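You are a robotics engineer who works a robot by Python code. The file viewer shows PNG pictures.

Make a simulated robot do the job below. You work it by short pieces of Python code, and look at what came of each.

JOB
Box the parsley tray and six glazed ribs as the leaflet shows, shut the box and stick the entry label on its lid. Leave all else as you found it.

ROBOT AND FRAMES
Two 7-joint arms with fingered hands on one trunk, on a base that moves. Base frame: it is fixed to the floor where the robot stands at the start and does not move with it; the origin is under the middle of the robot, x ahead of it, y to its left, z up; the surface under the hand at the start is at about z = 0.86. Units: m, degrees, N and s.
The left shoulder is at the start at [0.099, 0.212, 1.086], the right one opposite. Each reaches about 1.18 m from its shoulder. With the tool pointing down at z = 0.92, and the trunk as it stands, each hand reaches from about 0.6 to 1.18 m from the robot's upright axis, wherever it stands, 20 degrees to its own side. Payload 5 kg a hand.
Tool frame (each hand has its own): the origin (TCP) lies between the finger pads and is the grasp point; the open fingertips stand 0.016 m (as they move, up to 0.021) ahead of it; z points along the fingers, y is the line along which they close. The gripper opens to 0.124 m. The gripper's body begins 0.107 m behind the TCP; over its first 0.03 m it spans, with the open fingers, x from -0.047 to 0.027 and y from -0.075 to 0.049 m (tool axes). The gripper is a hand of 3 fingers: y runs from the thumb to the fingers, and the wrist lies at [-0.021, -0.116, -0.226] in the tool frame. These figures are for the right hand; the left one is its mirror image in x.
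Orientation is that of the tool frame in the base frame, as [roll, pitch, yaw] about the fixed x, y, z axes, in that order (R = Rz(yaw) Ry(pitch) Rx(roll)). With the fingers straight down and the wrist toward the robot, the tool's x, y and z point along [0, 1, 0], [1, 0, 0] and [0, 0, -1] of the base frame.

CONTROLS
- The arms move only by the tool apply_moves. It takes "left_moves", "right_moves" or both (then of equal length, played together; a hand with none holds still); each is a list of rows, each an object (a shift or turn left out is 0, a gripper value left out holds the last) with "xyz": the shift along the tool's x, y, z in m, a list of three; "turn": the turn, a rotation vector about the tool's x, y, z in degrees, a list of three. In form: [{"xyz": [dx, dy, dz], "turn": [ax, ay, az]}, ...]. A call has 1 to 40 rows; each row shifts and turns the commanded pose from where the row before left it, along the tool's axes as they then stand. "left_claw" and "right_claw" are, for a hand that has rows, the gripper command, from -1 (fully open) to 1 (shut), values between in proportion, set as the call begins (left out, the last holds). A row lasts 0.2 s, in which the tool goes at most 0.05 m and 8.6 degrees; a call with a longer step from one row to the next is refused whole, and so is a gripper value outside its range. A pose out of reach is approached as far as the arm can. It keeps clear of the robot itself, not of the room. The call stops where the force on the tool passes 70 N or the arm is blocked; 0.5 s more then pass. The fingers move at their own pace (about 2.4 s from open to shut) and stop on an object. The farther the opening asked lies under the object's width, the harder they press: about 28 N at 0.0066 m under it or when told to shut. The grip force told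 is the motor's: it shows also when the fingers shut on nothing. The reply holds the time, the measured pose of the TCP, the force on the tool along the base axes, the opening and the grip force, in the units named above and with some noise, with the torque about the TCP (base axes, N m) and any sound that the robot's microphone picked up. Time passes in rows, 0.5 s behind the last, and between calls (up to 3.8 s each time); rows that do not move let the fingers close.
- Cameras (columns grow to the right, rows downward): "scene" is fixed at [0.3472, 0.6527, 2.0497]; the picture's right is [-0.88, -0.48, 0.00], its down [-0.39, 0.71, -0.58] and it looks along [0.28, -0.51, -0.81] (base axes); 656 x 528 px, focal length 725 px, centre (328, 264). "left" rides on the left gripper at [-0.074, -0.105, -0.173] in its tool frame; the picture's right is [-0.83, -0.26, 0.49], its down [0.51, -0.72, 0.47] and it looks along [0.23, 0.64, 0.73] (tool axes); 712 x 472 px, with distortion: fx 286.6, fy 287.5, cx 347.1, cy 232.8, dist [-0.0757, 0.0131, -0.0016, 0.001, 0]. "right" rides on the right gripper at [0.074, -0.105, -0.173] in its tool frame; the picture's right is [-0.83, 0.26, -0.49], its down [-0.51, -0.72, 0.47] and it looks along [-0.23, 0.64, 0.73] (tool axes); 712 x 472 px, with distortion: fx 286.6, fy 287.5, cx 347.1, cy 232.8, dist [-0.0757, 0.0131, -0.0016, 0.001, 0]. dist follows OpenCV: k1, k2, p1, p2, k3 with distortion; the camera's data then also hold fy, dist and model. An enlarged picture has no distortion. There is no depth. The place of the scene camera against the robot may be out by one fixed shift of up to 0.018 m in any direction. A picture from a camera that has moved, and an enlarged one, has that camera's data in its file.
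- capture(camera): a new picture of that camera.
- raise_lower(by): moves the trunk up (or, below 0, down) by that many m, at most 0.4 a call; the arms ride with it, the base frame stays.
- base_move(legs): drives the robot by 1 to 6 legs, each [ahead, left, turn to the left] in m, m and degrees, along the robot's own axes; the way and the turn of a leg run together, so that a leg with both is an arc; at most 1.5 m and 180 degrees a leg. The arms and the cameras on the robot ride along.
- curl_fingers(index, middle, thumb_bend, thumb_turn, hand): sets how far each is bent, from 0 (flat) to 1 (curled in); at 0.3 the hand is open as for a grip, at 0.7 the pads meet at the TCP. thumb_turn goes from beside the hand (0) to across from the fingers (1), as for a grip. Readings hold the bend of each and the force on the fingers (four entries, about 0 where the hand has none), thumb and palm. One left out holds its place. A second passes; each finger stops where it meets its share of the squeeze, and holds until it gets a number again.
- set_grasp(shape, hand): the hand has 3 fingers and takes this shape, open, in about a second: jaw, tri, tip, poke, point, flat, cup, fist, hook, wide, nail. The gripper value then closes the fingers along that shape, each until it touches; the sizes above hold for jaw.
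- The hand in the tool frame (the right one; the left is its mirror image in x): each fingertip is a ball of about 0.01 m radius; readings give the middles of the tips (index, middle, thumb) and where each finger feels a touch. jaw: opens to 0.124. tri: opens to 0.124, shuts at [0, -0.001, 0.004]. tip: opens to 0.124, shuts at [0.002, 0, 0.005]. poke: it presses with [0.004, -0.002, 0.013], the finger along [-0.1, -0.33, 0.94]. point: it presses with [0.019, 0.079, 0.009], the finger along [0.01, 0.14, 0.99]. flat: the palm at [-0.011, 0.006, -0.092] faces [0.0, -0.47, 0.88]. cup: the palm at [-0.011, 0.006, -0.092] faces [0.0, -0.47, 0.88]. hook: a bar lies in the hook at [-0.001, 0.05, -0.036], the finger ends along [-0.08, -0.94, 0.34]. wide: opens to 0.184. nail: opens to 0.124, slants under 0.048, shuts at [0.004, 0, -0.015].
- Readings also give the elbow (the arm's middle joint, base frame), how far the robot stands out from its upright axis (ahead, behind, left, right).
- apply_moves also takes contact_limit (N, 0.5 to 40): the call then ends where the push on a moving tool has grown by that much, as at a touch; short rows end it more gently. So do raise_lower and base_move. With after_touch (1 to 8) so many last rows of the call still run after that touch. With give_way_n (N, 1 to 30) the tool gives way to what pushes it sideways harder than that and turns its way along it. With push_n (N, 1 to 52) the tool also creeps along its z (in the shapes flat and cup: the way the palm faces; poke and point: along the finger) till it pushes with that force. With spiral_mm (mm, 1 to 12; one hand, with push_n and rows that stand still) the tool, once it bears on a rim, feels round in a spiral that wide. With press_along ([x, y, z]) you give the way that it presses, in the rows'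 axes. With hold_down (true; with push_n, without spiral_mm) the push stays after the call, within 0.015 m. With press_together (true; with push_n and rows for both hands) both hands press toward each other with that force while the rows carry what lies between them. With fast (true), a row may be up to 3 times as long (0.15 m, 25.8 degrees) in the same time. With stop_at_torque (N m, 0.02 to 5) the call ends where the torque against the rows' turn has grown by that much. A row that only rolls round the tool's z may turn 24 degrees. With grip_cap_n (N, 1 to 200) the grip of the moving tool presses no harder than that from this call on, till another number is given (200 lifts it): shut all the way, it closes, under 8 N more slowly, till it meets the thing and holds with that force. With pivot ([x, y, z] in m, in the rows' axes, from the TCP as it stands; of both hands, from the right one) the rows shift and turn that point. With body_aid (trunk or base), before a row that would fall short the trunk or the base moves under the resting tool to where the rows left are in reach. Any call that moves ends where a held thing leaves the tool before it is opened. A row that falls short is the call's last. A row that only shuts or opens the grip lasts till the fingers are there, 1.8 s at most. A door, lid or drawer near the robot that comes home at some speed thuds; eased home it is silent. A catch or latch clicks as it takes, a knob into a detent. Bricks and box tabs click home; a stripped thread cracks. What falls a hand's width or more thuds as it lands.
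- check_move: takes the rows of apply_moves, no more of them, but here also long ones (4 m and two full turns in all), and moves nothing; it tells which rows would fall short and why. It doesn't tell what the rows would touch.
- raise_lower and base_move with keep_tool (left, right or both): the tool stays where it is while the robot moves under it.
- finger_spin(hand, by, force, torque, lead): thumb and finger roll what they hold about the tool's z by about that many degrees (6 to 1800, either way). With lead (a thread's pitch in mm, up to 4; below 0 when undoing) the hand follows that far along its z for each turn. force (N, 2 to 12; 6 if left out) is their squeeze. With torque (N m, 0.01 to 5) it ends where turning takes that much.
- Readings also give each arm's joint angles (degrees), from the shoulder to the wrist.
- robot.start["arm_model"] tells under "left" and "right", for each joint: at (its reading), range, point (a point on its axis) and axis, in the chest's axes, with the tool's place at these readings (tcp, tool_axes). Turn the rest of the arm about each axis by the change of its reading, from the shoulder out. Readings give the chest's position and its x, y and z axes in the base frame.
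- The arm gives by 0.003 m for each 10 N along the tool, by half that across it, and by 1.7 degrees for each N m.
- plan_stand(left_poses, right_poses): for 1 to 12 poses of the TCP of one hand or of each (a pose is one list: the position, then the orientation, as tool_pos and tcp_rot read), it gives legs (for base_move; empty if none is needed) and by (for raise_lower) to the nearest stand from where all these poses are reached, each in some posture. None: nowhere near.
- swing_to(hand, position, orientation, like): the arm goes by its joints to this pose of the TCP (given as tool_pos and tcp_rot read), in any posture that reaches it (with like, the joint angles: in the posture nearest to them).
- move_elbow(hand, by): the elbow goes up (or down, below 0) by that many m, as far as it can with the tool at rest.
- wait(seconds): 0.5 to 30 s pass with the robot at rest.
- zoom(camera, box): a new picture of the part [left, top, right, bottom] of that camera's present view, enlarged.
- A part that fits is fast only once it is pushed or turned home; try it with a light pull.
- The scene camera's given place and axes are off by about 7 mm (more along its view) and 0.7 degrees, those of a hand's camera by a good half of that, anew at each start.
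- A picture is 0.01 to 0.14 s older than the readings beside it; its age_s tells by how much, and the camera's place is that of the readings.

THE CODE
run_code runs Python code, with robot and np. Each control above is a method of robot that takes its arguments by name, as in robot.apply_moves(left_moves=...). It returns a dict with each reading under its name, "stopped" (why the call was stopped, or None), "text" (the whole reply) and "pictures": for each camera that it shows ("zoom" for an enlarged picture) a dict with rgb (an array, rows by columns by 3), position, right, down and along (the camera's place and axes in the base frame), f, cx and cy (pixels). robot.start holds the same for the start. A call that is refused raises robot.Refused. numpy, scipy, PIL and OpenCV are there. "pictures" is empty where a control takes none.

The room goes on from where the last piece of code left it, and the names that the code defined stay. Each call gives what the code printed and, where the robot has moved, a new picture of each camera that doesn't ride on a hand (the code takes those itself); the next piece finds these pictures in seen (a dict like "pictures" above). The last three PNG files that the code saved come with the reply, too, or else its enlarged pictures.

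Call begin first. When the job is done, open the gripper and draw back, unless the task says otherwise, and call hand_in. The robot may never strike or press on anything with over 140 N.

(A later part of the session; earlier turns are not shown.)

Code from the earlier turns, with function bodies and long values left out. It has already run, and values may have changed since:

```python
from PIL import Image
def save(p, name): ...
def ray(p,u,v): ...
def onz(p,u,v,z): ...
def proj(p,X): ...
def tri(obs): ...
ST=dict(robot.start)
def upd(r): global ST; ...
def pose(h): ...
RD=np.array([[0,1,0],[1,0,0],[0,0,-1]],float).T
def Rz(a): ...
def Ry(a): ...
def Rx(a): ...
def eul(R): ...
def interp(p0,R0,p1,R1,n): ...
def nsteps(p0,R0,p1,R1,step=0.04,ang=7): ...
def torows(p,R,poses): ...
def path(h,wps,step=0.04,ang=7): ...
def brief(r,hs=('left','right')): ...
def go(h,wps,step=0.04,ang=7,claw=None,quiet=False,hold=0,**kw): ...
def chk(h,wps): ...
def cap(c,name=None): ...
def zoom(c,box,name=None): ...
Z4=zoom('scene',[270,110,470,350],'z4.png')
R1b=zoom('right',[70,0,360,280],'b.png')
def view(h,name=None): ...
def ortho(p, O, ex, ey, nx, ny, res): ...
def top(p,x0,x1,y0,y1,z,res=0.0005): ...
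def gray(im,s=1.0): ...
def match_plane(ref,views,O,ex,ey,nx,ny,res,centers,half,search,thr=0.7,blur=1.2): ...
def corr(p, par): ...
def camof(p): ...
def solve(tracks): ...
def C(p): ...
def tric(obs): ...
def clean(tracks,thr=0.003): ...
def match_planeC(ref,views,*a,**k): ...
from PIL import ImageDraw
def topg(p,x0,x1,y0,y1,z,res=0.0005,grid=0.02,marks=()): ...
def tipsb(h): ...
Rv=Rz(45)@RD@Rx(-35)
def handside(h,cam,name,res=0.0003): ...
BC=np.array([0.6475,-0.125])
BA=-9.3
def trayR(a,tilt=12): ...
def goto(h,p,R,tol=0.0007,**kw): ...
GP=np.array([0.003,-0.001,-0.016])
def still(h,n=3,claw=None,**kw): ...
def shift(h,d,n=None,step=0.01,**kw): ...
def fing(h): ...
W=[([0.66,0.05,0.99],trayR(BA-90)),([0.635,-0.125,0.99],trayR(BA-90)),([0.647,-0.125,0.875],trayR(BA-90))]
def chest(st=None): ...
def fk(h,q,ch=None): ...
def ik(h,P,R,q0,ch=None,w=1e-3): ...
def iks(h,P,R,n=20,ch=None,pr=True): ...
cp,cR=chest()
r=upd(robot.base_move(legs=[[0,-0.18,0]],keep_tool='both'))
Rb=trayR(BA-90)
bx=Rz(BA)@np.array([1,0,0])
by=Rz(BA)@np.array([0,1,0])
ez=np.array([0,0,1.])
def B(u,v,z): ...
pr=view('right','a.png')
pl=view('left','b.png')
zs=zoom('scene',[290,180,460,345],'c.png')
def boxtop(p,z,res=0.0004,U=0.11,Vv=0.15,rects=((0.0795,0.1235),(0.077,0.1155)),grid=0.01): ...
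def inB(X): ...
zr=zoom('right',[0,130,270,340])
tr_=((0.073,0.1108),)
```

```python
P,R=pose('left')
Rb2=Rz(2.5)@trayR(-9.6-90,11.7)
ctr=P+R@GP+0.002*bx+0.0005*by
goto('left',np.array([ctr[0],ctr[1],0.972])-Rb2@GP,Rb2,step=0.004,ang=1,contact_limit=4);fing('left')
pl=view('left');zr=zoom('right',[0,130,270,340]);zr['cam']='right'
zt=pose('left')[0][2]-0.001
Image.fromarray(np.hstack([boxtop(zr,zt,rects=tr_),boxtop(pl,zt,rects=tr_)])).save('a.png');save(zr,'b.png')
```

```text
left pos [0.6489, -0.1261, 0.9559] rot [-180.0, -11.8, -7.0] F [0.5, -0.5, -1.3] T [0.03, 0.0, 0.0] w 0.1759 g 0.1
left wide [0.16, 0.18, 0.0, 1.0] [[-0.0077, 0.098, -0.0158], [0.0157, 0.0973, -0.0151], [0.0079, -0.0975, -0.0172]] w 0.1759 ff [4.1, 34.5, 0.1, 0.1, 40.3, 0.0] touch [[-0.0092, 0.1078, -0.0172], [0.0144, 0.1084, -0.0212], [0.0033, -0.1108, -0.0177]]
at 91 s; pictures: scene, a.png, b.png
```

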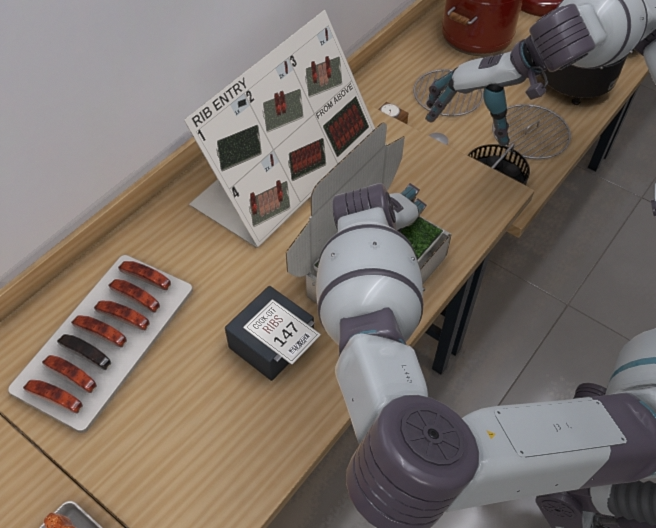

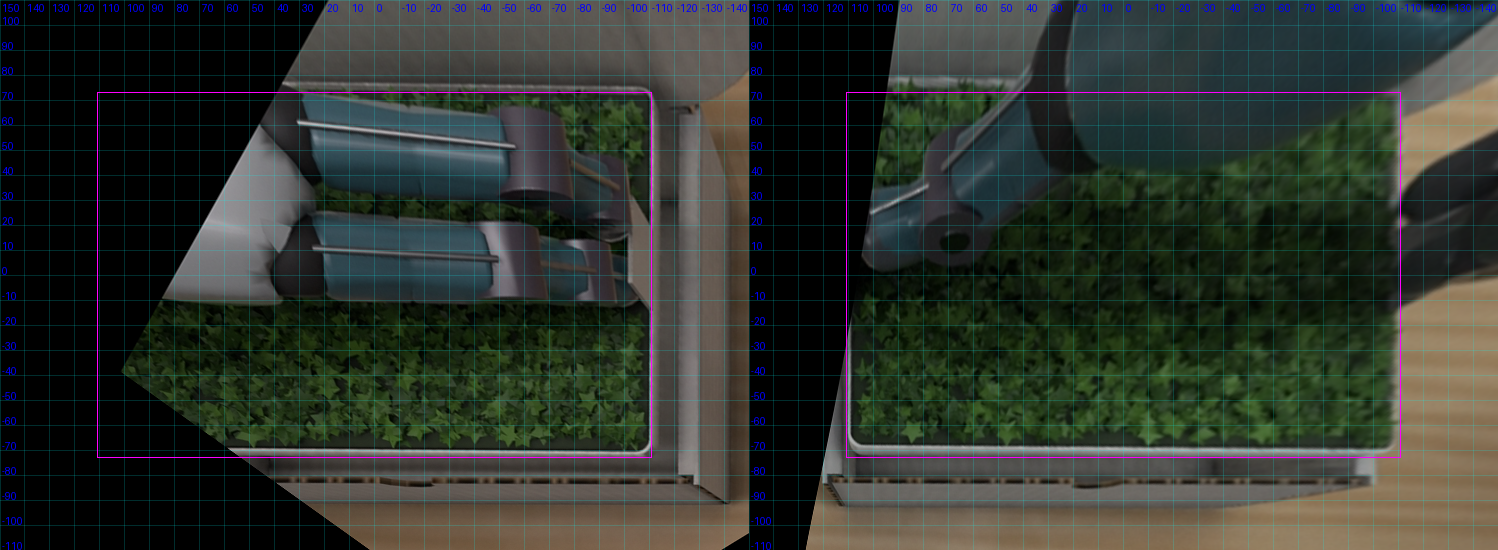

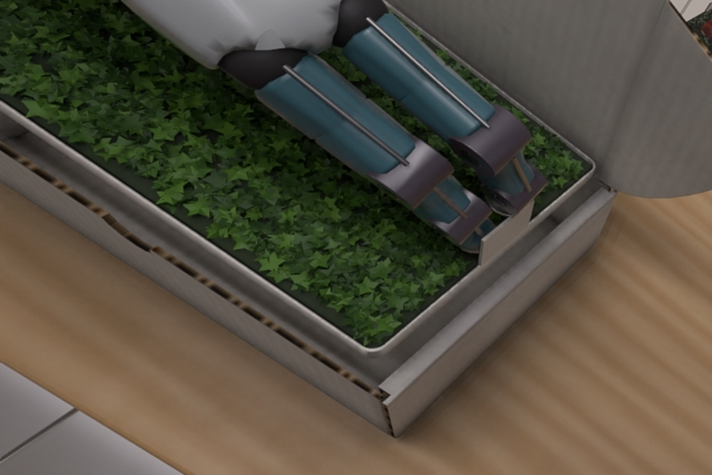

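```python
P,R=pose('left')
Rb3=Rz(0.4)@R;P1=P-0.002*bx
goto('left',P1,Rb3)
r=go('left',[(np.array([P1[0],P1[1],0.915]),Rb3)],step=0.004,contact_limit=3,hold=0);fing('left')
pl=view('left');zr=zoom('right',[0,130,270,340]);zr['cam']='right'
zt=pose('left')[0][2]-0.001
Image.fromarray(np.hstack([boxtop(zr,zt,rects=tr_),boxtop(pl,zt,rects=tr_)])).save('a.png');save(zr,'b.png');save(pl,'c.png')
```

```text
left pos [0.6456, -0.1253, 0.9572] rot [-180.0, -11.8, -6.4] F [0.7, 0.0, -1.5] T [0.0, 0.02, 0.01] w 0.176 g 0.0
left pos [0.6466, -0.1253, 0.9126] rot [180.0, -11.8, -7.0] F [-0.6, 0.3, -0.7] T [0.02, 0.0, -0.02] w 0.1759 g 0.0
left wide [0.16, 0.18, 0.0, 1.0] [[-0.0095, 0.0983, -0.0159], [0.0157, 0.0973, -0.0151], [0.0079, -0.0975, -0.0172]] w 0.1759 ff [4.3, 34.1, 0.1, 0.0, 40.2, 0.0] touch [[-0.0087, 0.1089, -0.0172], [0.0158, 0.1087, -0.0223], [0.0037, -0.1117, -0.019]]
at 96 s; pictures: scene, a.png, b.png, c.png
```

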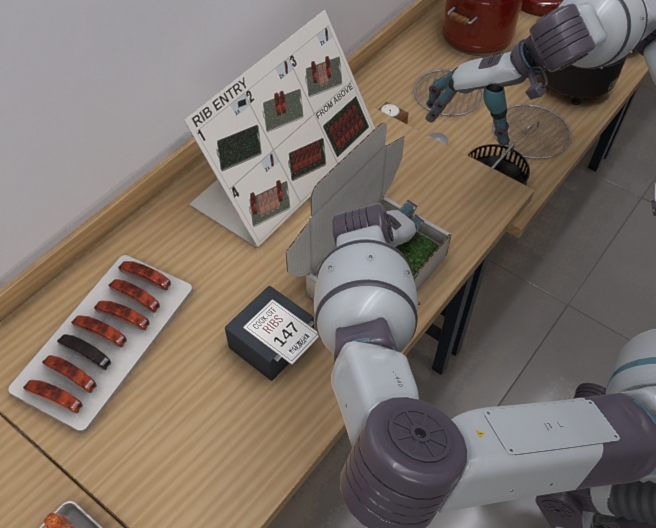

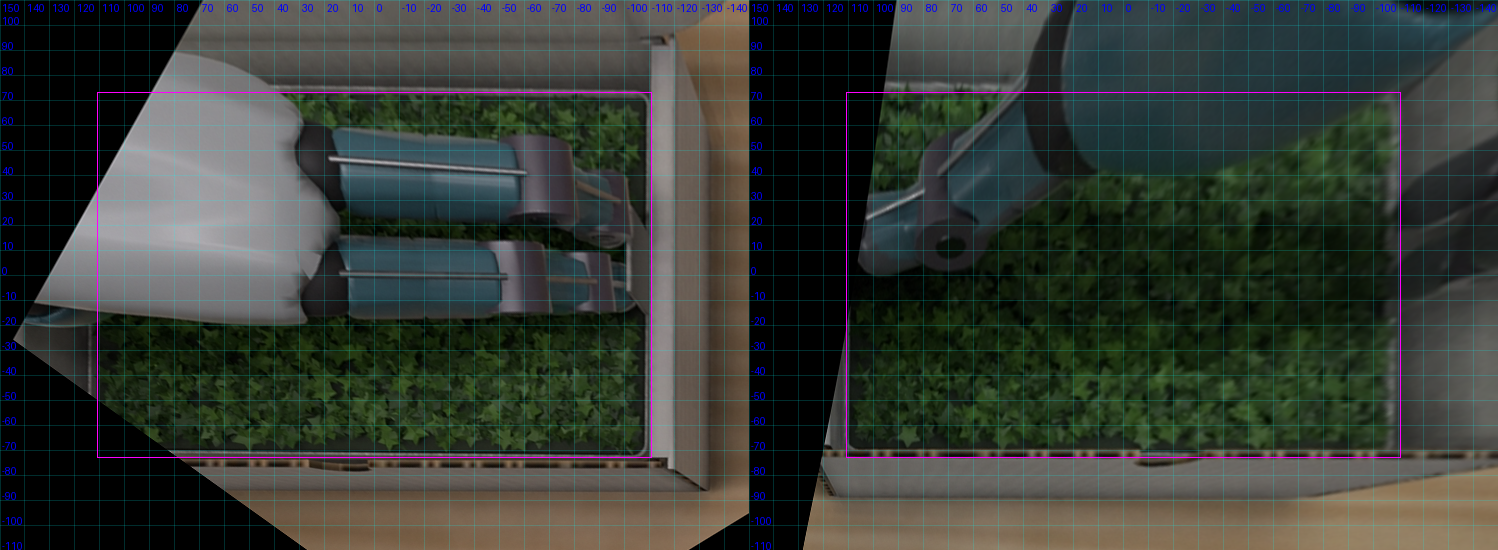

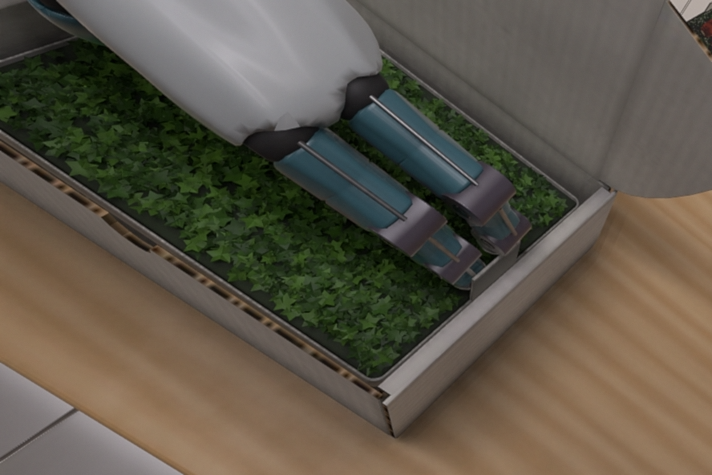

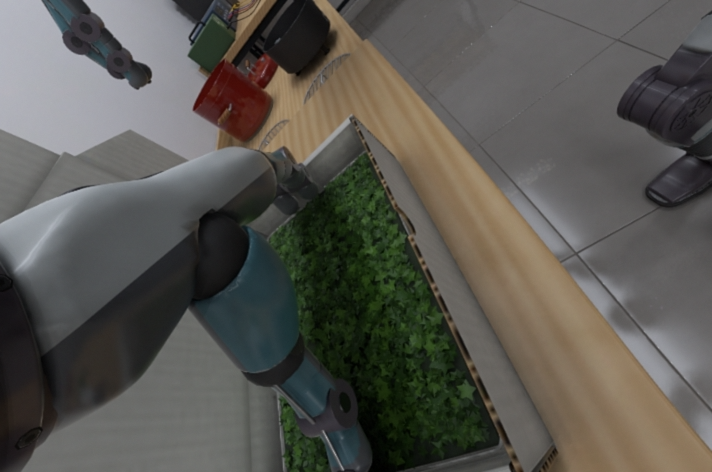

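```python
P,R=pose('left')
P2=P-0.001*by;Rb4=Rz(0.3)@R
r=go('left',[(np.array([P2[0],P2[1],0.885]),Rb4)],step=0.004,contact_limit=3)
if not r['stopped']:
    r=shift('left',[0,0,-0.014],step=0.002,contact_limit=3)
still('left',3);brief(ST,('left',));fing('left')
pl=view('left');zr=zoom('right',[0,130,270,340]);zr['cam']='right'
zt=pose('left')[0][2]-0.001
Image.fromarray(np.hstack([boxtop(zr,zt,rects=tr_),boxtop(pl,zt,rects=tr_)])).save('a.png');save(zr,'b.png');save(pl,'c.png')
```

```text
left pos [0.647, -0.1268, 0.8845] rot [-179.5, -11.4, -6.7] F [0.1, 0.5, -1.4] T [-0.01, 0.01, 0.01] w 0.1762 g 0.0
left pos [0.6454, -0.1265, 0.879] rot [-179.8, -11.6, -6.6] F [-0.5, 0.0, -0.4] T [-0.13, 0.0, 0.01] w 0.1758 g 0.0
STOPPED: stopped in row 5 (left hand): the force on the tool changed by as much as was asked; the commanded pose now lies on the row's line, as far along as the tool got
left pos [0.6455, -0.1265, 0.879] rot [-179.8, -11.7, -6.6] F [-1.0, -0.6, -0.5] T [-0.03, -0.02, 0.02] w 0.1759 g 0.1
left wide [0.17, 0.18, 0.0, 1.0] [[-0.0078, 0.0983, -0.0161], [0.0162, 0.0982, -0.0152], [0.0079, -0.0975, -0.0172]] w 0.1759 ff [3.4, 35.1, 0.1, 0.0, 39.6, 0.0] touch [[-0.0098, 0.1081, -0.0173], [0.0154, 0.1091, -0.0208], [0.0028, -0.1114, -0.0186]]
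at 100 s; pictures: scene, a.png, b.png, c.png
```

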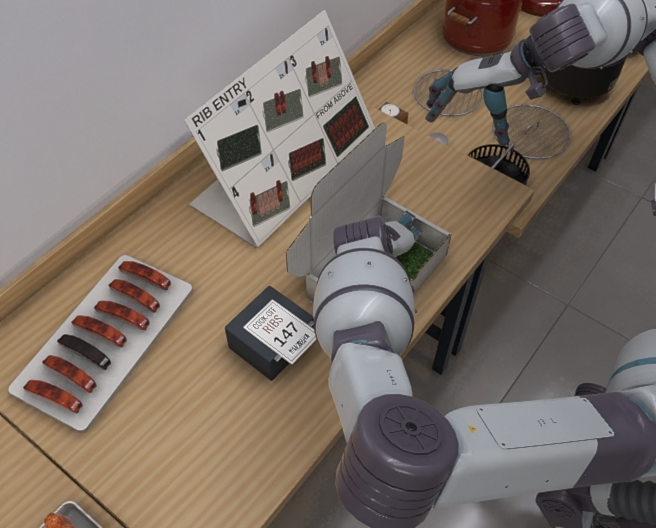

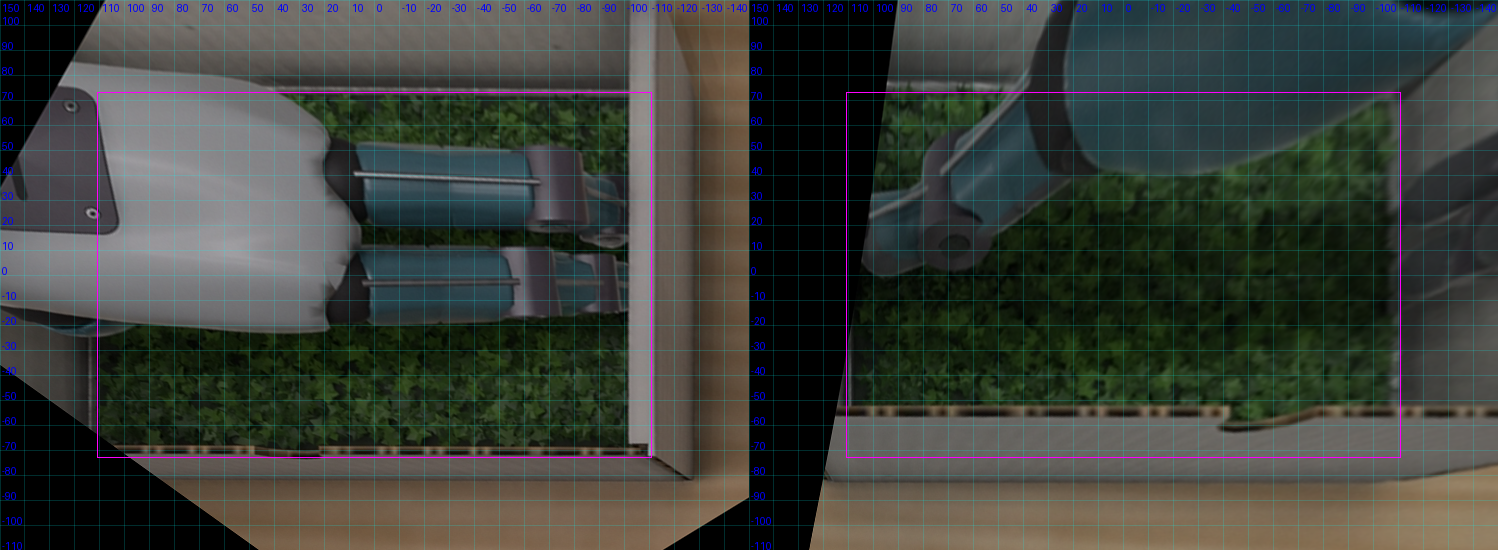

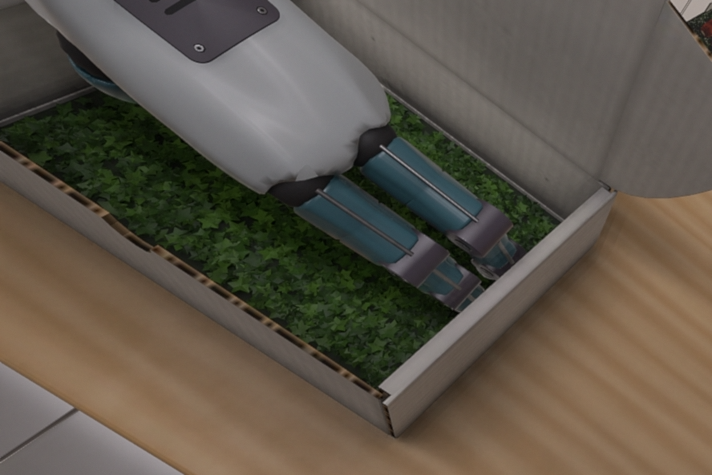

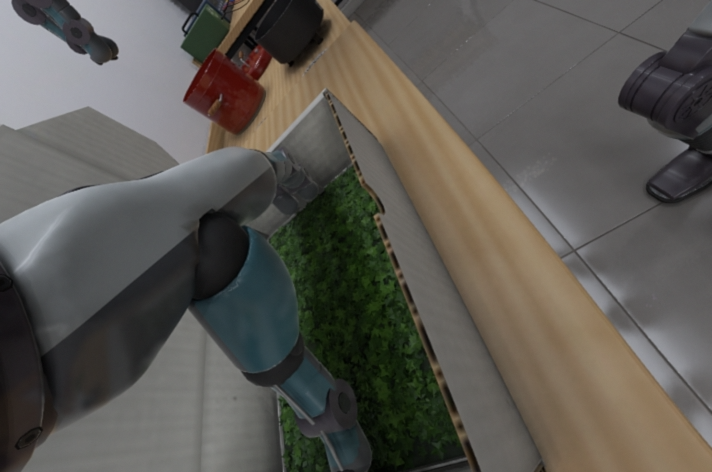

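```python
still('left',5,claw=-0.85);fing('left');brief(ST,('left',))
still('left',4,claw=-0.81);fing('left')
```

```text
left wide [0.21, 0.21, 0.0, 1.0] [[-0.0097, 0.0907, -0.0116], [0.0147, 0.093, -0.0114], [-0.0007, -0.0859, -0.0073]] w 0.1621 ff [0.0, 0.0, 0.0, 0.1, 2.3, 0.0] touch [None, None, [-0.001, -0.0859, 0.0031]]
left pos [0.6448, -0.1266, 0.8801] rot [-179.5, -11.7, -6.6] F [1.1, 0.8, 2.6] T [0.21, 0.04, -0.06] w 0.1621 g 0.1
left wide [0.21, 0.21, 0.0, 1.0] [[-0.0092, 0.0923, -0.0116], [0.0166, 0.0933, -0.0099], [-0.0001, -0.0947, -0.0107]] w 0.1671 ff [0.2, 0.0, 0.1, 0.1, 0.0, 0.0] touch None
at 103 s; pictures: scene
```

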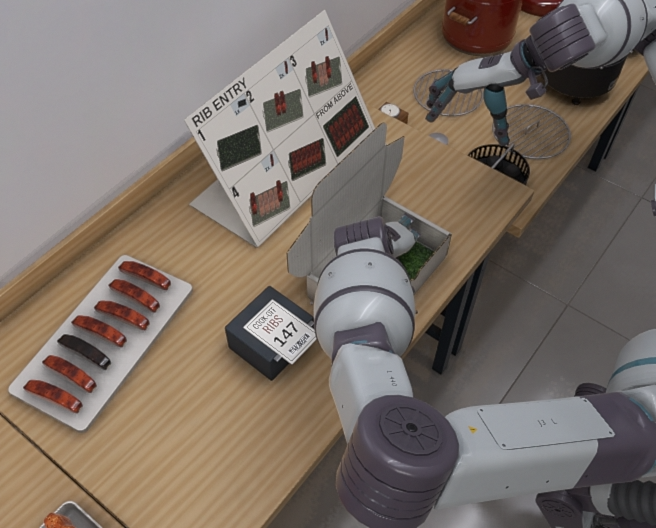

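```python
shift('left',[0,0,0.008],step=0.004,quiet=True)
shift('left',[0,0,0.03],step=0.008,claw=-0.55,contact_limit=4);fing('left')
shift('left',[0,0,0.09],step=0.025)
pl=view('left','a.png')
go('left',[(B(-0.03,0.10,1.03),Rb),(np.array([0.68,0.30,1.05]),Rz(-60)@RD)])
zs=zoom('scene',[290,180,460,345]);zs['cam']='scene';save(zs,'b.png')
Image.fromarray(np.hstack([boxtop(zs,0.935),boxtop(zs,0.878,rects=tr_)])).save('c.png')
```

```text
left pos [0.6476, -0.1262, 0.9174] rot [-179.7, -12.0, -6.6] F [-0.3, 0.3, 0.2] T [0.01, 0.0, 0.01] w 0.1435 g 0.1
left wide [0.27, 0.26, 0.06, 0.98] [[-0.0077, 0.0792, -0.0009], [0.0163, 0.0809, -0.0016], [-0.0001, -0.0814, -0.0033]] w 0.1435 ff [0.0, 0.1, 0.0, 0.0, 0.0, 0.0] touch None
left pos [0.6476, -0.1261, 1.0065] rot [-179.7, -11.9, -6.6] F [1.0, -1.1, -1.0] T [0.04, 0.02, -0.03] w 0.1437 g 0.0
left pos [0.6793, 0.2984, 1.0508] rot [-179.9, -0.1, 30.1] F [-0.1, -0.7, -0.2] T [0.05, -0.03, 0.02] w 0.1437 g 0.1
at 110 s; pictures: scene, a.png, b.png, c.png
```

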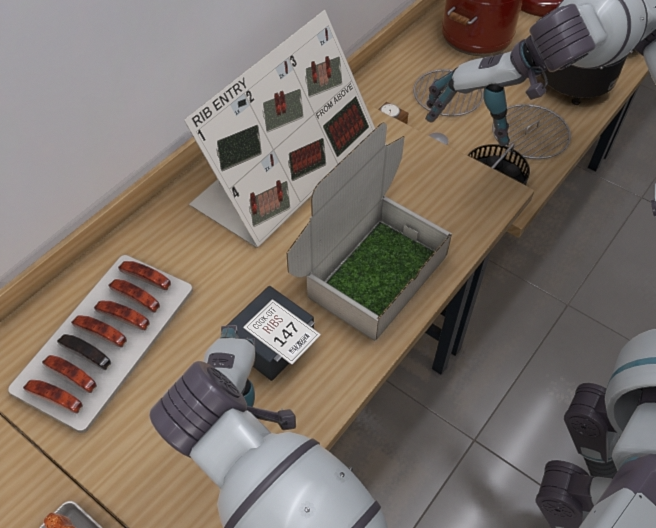

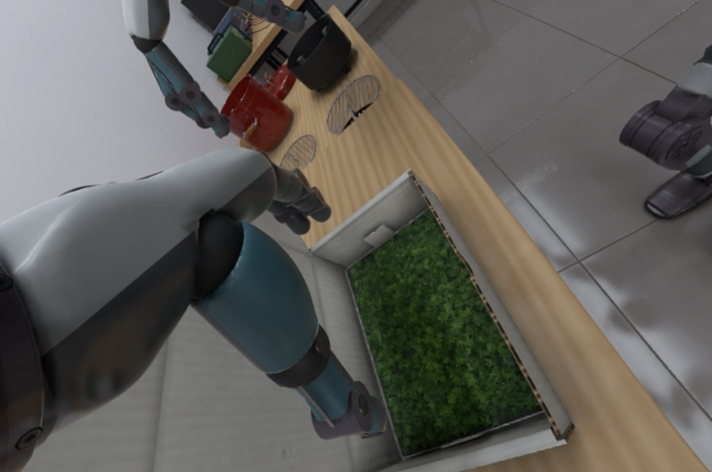

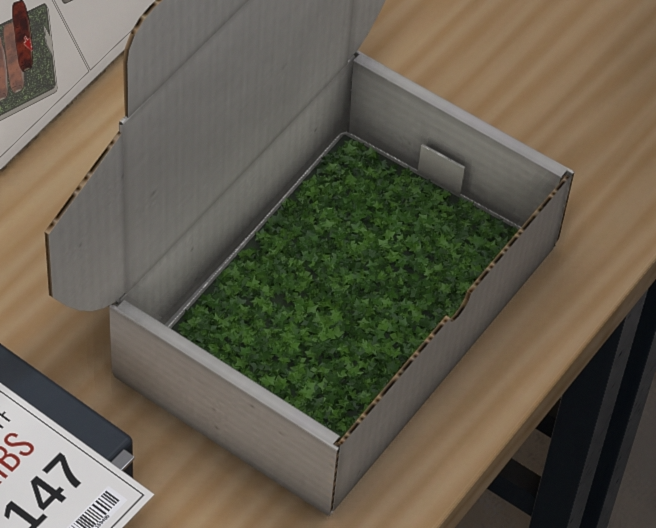

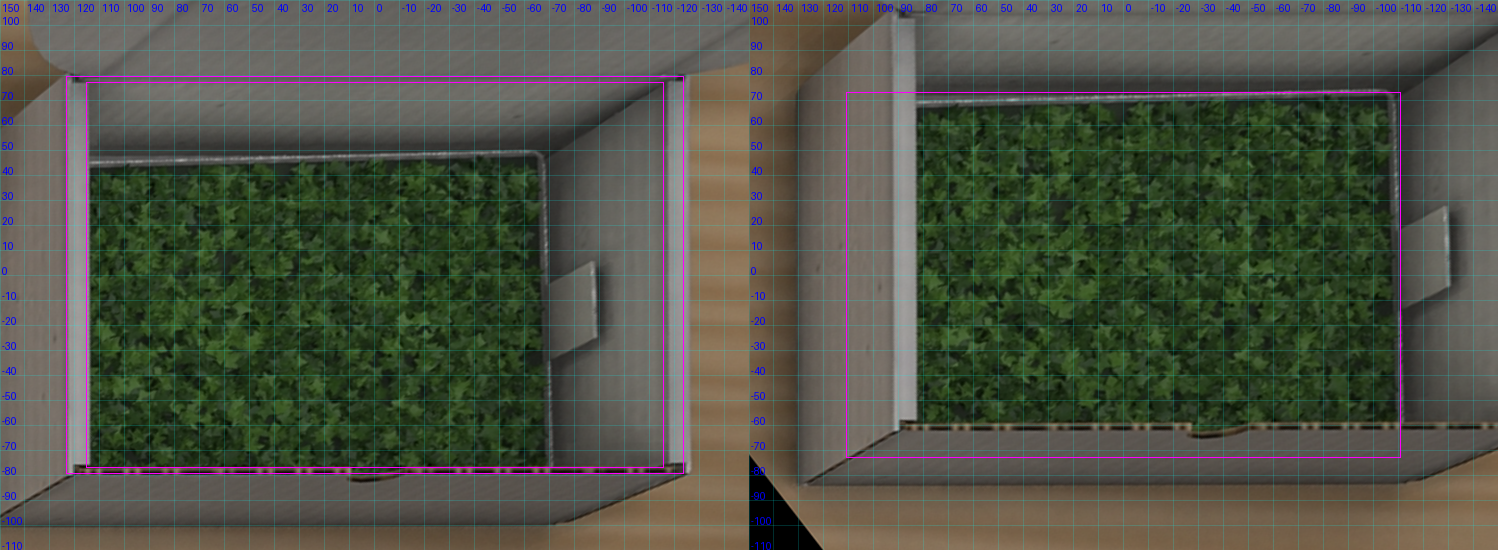

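```python
R0b=trayR(BA-90,0)
go('left',[(B(-0.03,0.15,1.04),R0b),(B(0.0,0.0,1.04),R0b)],hold=1)
pl=view('left','a.png')
print(inB(C(pl)['position']))
uv=proj(C(pl),[B(u,v,0.88) for u in(-0.09,0.09) for v in (-0.13,0.13)]);print(uv)
zl=zoom('left',[uv[:,0].min(),uv[:,1].min(),uv[:,0].max(),min(471,uv[:,1].max())],'b.png');zl['cam']='left'
Image.fromarray(np.hstack([boxtop(zl,0.935),boxtop(zl,0.878,rects=tr_)])).save('c.png')
```

```text
left pos [0.6504, -0.1238, 1.042] rot [179.9, -0.1, -9.4] F [0.6, -0.2, 0.1] T [0.02, 0.04, -0.02] w 0.1437 g 0.0
[-0.0763  0.105   1.2123]
[[429.5188 218.3271]
 [561.439  432.026 ]
 [322.7962 279.8925]
 [378.6078 494.6117]]
at 113 s; pictures: scene, a.png, b.png, c.png
```

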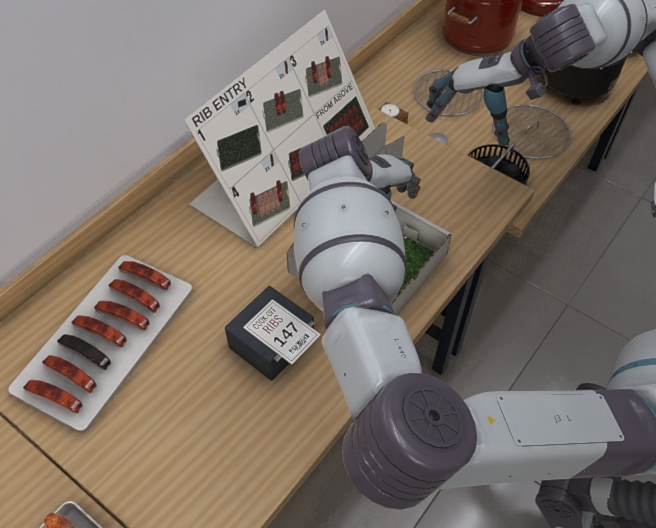

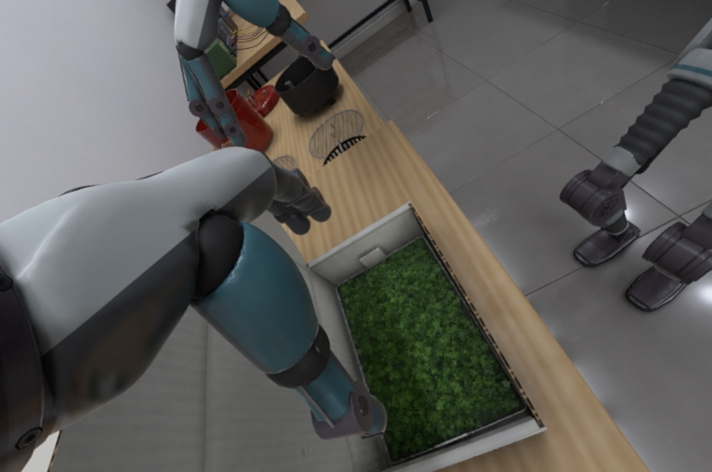

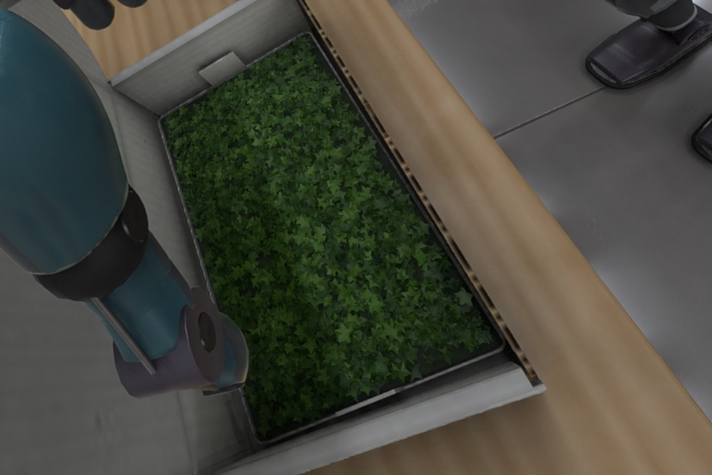

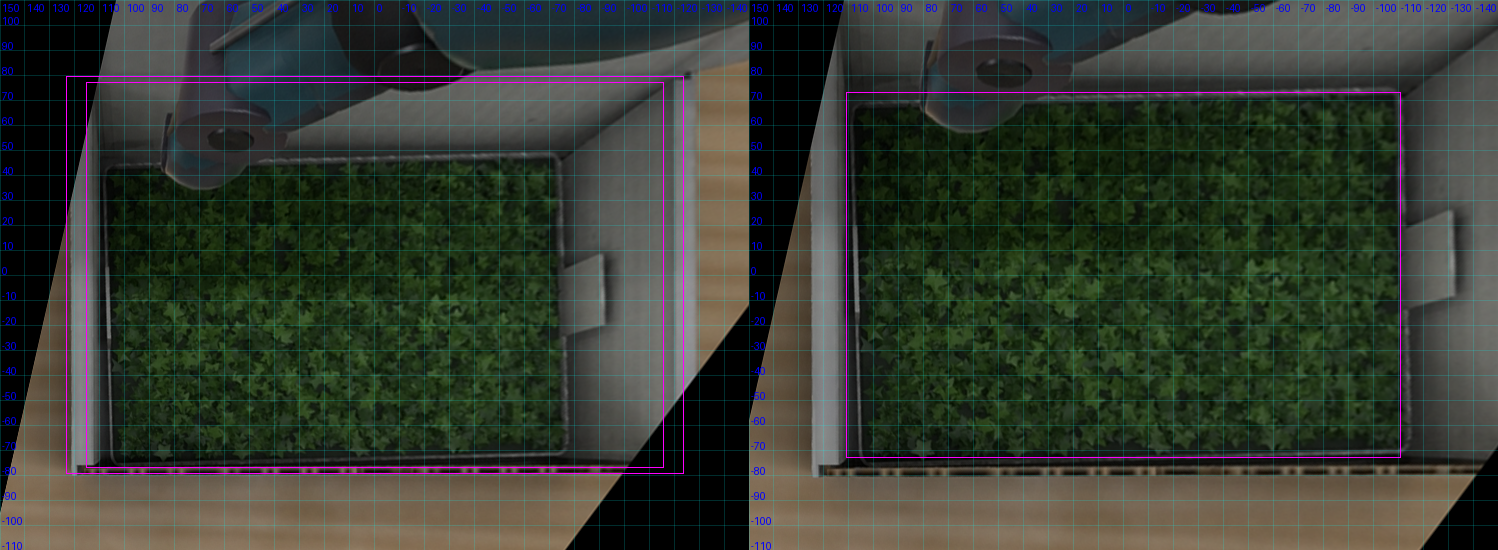

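```python
def lidview(p,u=0.0785,res=0.0004):
    im=Image.fromarray(ortho(C(p),B(u,0.2,1.18),-by,-ez,int(0.4/res),int(0.3/res),res));d=ImageDraw.Draw(im,'RGBA')
    for z in np.arange(0.88,1.18,0.02):
        r=(1.18-z)/res;d.line([(0,r),(im.width,r)],fill=(0,255,255,45));d.text((2,r-10),'%.2f'%z,fill=(0,0,255,255))
    for v in np.arange(-0.2,0.2,0.02):
        c=(0.2-v)/res;d.line([(c,0),(c,im.height)],fill=(0,255,255,45));d.text((c+2,2),'%d'%round(v*1000),fill=(0,0,255,255))
    return np.array(im)
print(inB(np.array([[0.743,-0.0311,1.091],[0.7075,-0.2476,1.0887],[0.7546,0.0358,1.0616],[0.6964,-0.3102,1.0629]])))
Image.fromarray(np.hstack([lidview(Z4),lidview(R1b)])).save('a.png')
```

```text
[[ 0.0791  0.1081  1.091 ]
 [ 0.079  -0.1113  1.0887]
 [ 0.0797  0.176   1.0616]
 [ 0.0782 -0.1749  1.0629]]
at 113 s; pictures: a.png
```

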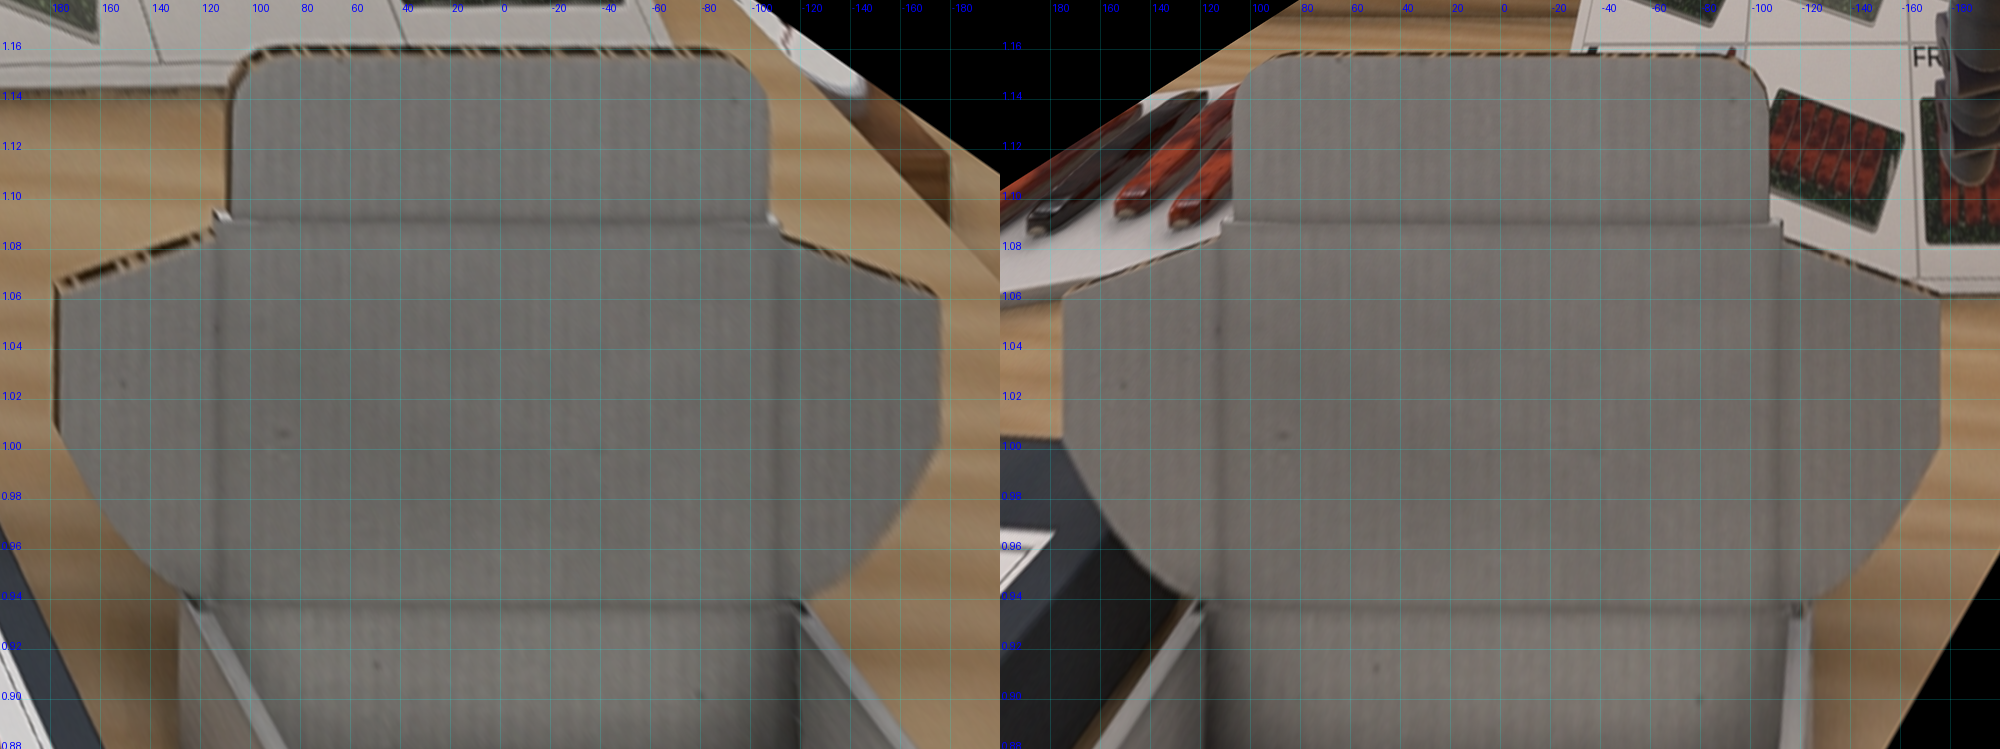

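```python
go('left',[(B(-0.04,0.15,1.05),Rb),([0.70,0.30,1.02],Rz(-40)@RD)],quiet=True)
upd(robot.set_grasp(shape='jaw',hand='left'))
go('left',[([0.74,0.30,1.0],Rz(-20)@RD)],claw=0.6,hold=4)
print(chk('right',[([0.55,-0.2,1.12],RD),([0.56,-0.02,1.10],Rz(30)@RD@Rx(-15)),([0.58,0.05,1.03],Rv)]))
go('right',[([0.55,-0.2,1.12],RD),([0.56,-0.02,1.10],Rz(30)@RD@Rx(-15)),([0.58,0.05,1.03],Rv)],hold=1)
fing('left');a=handside('left','right',None)
ims=[a]
for s in('tip','nail','poke'):
    upd(robot.set_grasp(shape=s,hand='left'))
    if s!='poke': still('left',8,claw=0.6)
    else: still('left',5)
    fing('left');ims.append(handside('left','right',None))
Image.fromarray(np.vstack([np.hstack(ims[:2]),np.hstack(ims[2:])])).save('a.png')
```

```text
left pos [0.7394, 0.2997, 1.0001] rot [180.0, 0.0, 70.2] F [-0.1, 0.2, -0.1] T [0.03, 0.05, 0.0] w 0.0291 g 5.3
every row is in reach
right fingertips at the last pose, as now bent (base frame): [[0.618, 0.099, 1.067], [0.637, 0.082, 1.067], [0.541, 0.009, 0.987]]
right pos [0.5809, 0.0488, 1.0309] rot [145.2, 0.1, 134.9] F [-0.1, 0.3, 0.7] T [0.01, 0.02, 0.0] w 0.124 g 0.0
left jaw [0.62, 0.62, 0.62, 1.0] [[-0.0083, 0.0218, 0.0056], [0.0149, 0.0224, 0.0054], [0.0004, -0.0239, 0.0033]] w 0.0244 ff [0.0, 0.0, 0.0, 0.0, 0.1, 0.0] touch None
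left tip [0.61, 0.93, 0.62, 1.0] [[-0.0014, 0.0226, 0.0049], [0.0127, -0.004, -0.0563], [-0.0002, -0.023, 0.0041]] w 0.0258 ff [0.0, 0.0, 0.1, 0.0, 0.0, 0.0] touch None
left nail [0.72, 0.93, 0.5, 1.0] [[-0.0051, 0.0223, -0.0145], [0.0134, -0.0036, -0.058], [-0.0034, -0.0235, -0.0169]] w 0.0247 ff [0.0, 0.1, 0.0, 0.0, 0.1, 0.0] touch None
left poke [0.7, 0.93, 1.0, 1.0] [[-0.0042, 0.0021, 0.0036], [0.0131, -0.0045, -0.0555], [-0.0084, -0.0041, -0.0495]] w 0.0001 ff [0.1, 0.1, 0.0, 0.1, 0.0, 0.0] touch None
at 135 s; pictures: scene, a.png
```

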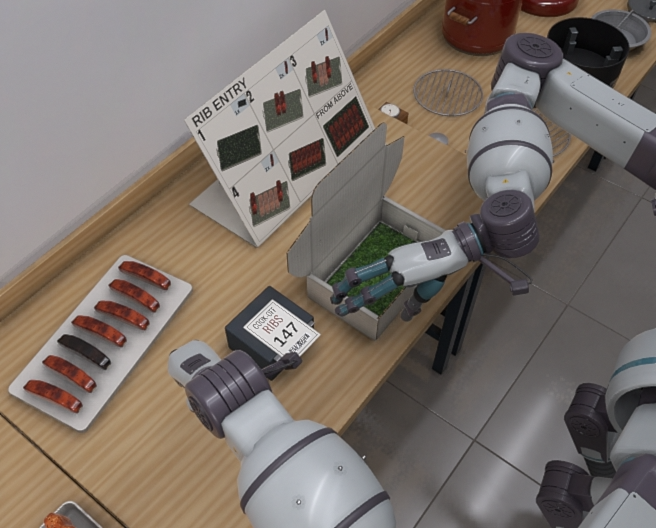

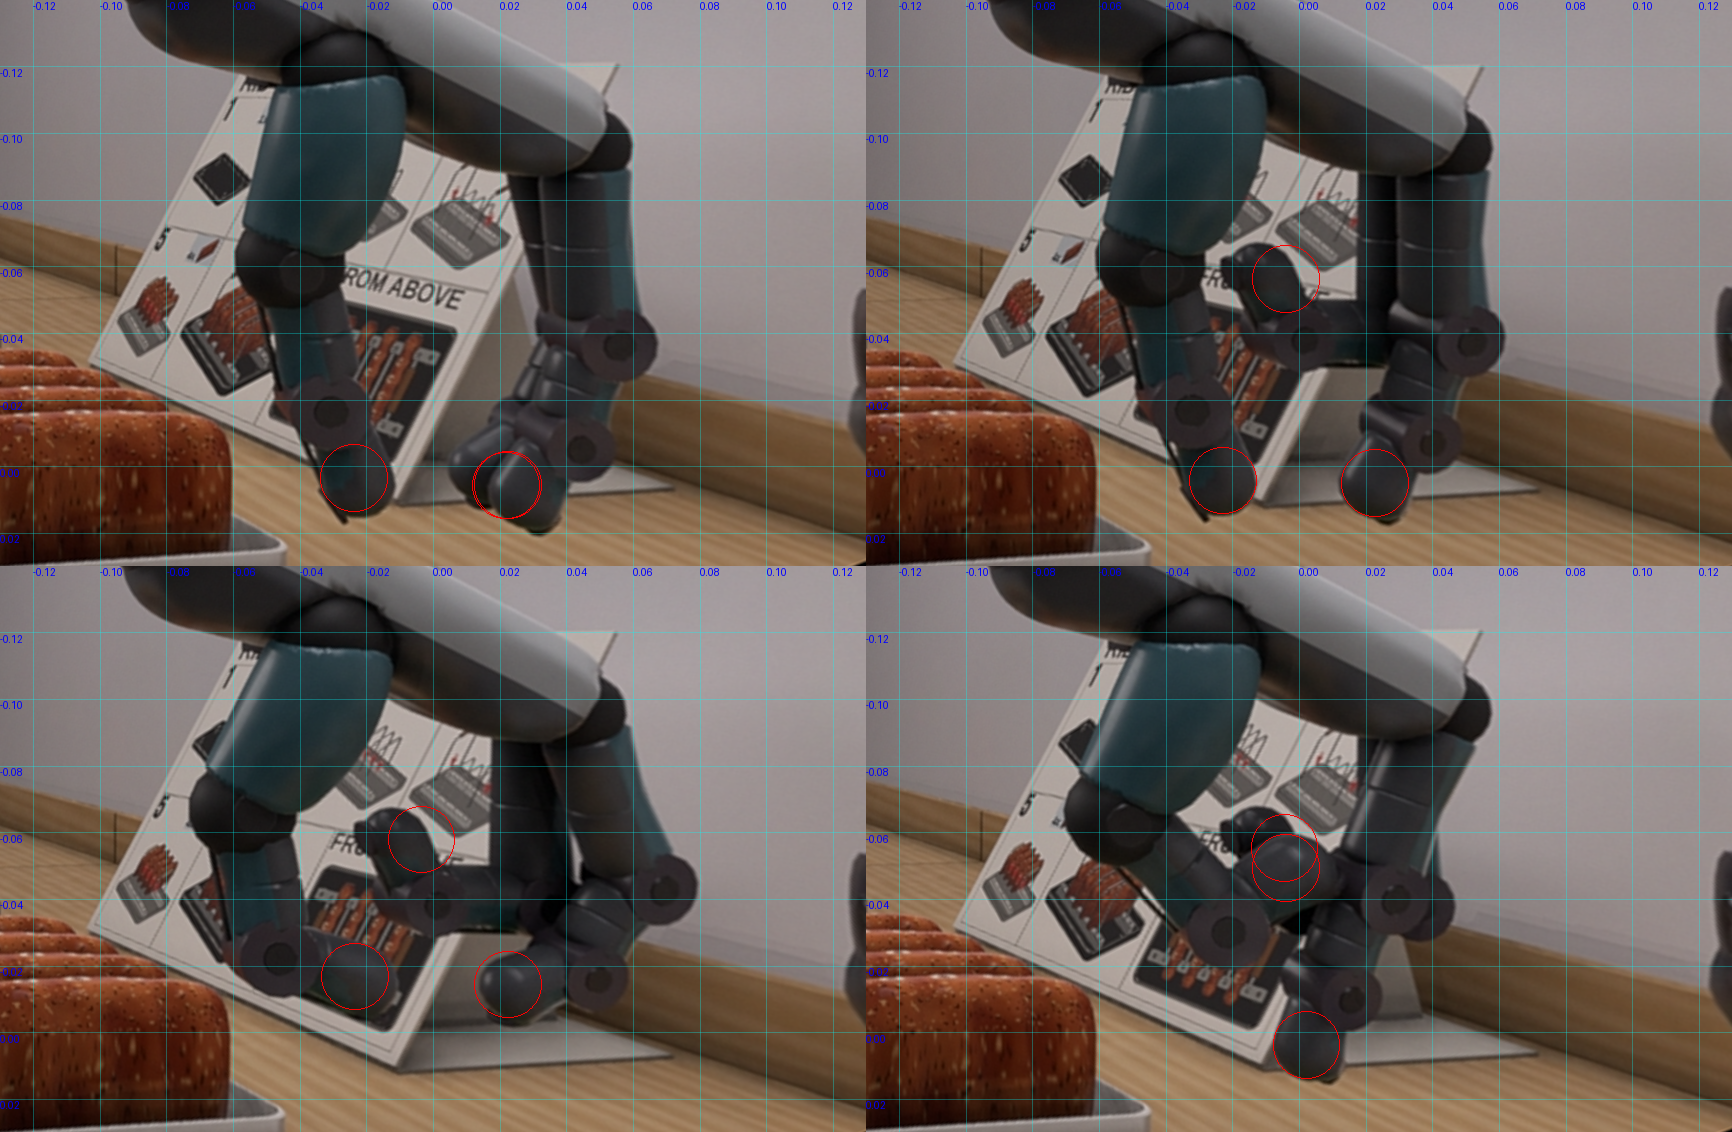

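```python
go('left',[([0.72,0.45,1.08],Rz(-20)@RD)],quiet=True)
Rv2=Rz(25)@RD@Rx(-35)
print(chk('right',[([0.60,0.08,1.03],Rv2)]))
go('right',[([0.58,0.08,1.05],Rv2)],hold=1)
p=view('right','a.png')
print(proj(C(p),[[1.03,0.1,0.89],[1.03,0.39,0.89]]))
pl=view('left','b.png')
print(proj(C(pl),[[1.03,0.1,0.89],[1.03,0.39,0.89]]))
```

```text
every row is in reach
right fingertips at the last pose, as now bent (base frame): [[0.652, 0.115, 1.067], [0.664, 0.093, 1.067], [0.549, 0.057, 0.986]]
right pos [0.5799, 0.0807, 1.0497] rot [144.6, 0.0, 114.7] F [-0.3, 0.5, -0.4] T [-0.03, -0.02, -0.03] w 0.124 g 0.1
[[359.3135 286.4191]
 [270.9364 216.4443]]
[[428.5455  93.6843]
 [327.6497 197.8084]]
at 138 s; pictures: scene, a.png, b.png
```

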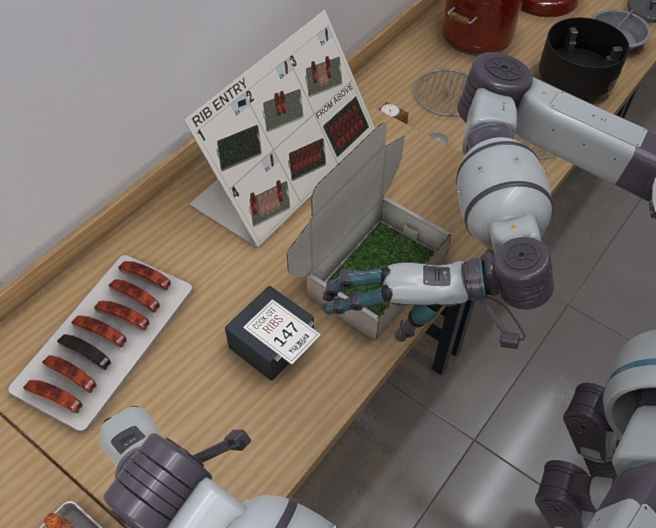

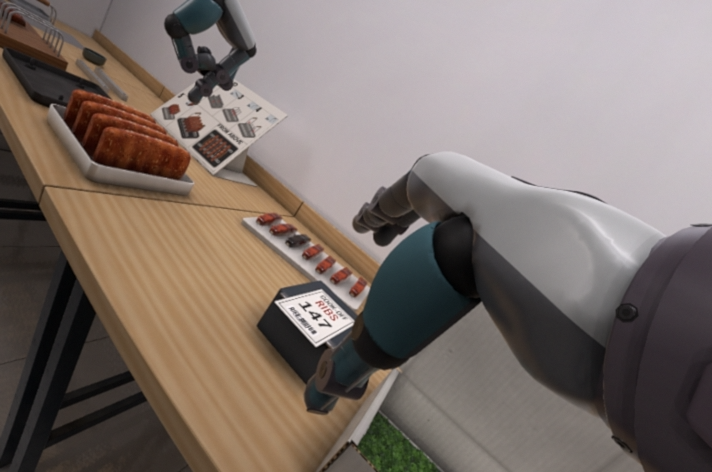

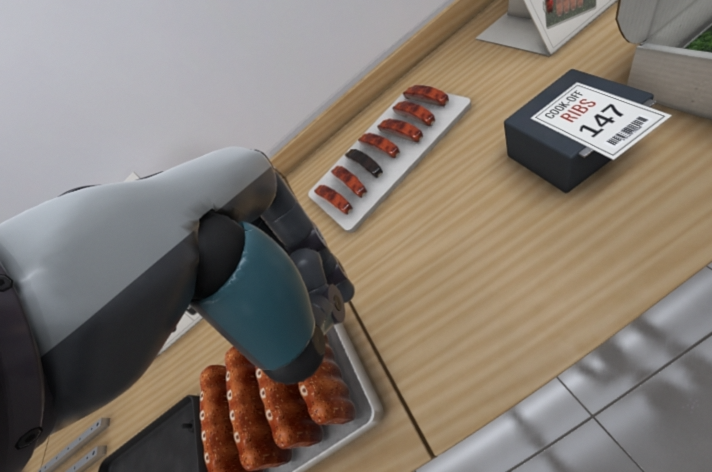

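```python
go('right',[([0.56,-0.02,1.10],Rz(20)@RD@Rx(-15)),([0.55,-0.2,1.12],RD),([0.62,-0.36,1.08],RD)],hold=1)
Rk=trayR(BA-90,12)
tip=np.array(ST['left_fingertips'][0]);print(tip)
go('left',[([0.68,0.25,1.03],Rz(-70)@RD),(B(-0.025,0.10,1.0),Rk)],quiet=True)
goto('left',B(-0.02,0.052,0.96)-Rk@tip,Rk)
goto('left',B(-0.02,0.052,0.897)-Rk@tip,Rk,step=0.008,contact_limit=3);fing('left')
for i in range(12):
    shift('left',[0,0,-0.001],quiet=True)
    if ST['left_finger forces'][0]>0.8: break
fing('left');print(inB(tipsb('left')))
zr=zoom('right',[0,130,290,380],'a.png');zr['cam']='right'
```

```text
right pos [0.6226, -0.3581, 1.0788] rot [-179.8, 0.1, 90.1] F [-0.3, -0.1, -0.9] T [-0.03, -0.02, 0.01] w 0.1238 g 0.1
[-0.0042  0.0021  0.0036]
left pos [0.641, -0.07, 0.9633] rot [179.6, -12.1, -9.2] F [-0.4, 0.2, -0.7] T [0.02, -0.03, 0.02] w 0.0001 g 0.1
left pos [0.6407, -0.07, 0.9015] rot [-179.8, -12.2, -9.2] F [0.0, -0.6, 0.1] T [-0.01, -0.01, 0.01] w 0.0001 g 0.2
left poke [0.71, 0.93, 1.0, 1.0] [[-0.0042, 0.0021, 0.0036], [0.0131, -0.0045, -0.0555], [-0.0084, -0.0041, -0.0495]] w 0.0001 ff [0.0, 0.1, 0.1, 0.1, 0.0, 0.0] touch None
left poke [0.71, 0.93, 1.0, 1.0] [[-0.0033, 0.0014, 0.0032], [0.0131, -0.0045, -0.0555], [-0.0084, -0.0041, -0.0495]] w 0.0001 ff [1.4, 0.0, 0.0, 0.0, 0.0, 0.0] touch [[-0.0085, 0.0068, 0.0154], None, None]
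[[-0.0189  0.0519  0.8913]
 [-0.0154  0.0578  0.9521]
 [-0.0351  0.0573  0.9417]]
at 154 s; pictures: scene, a.png
```

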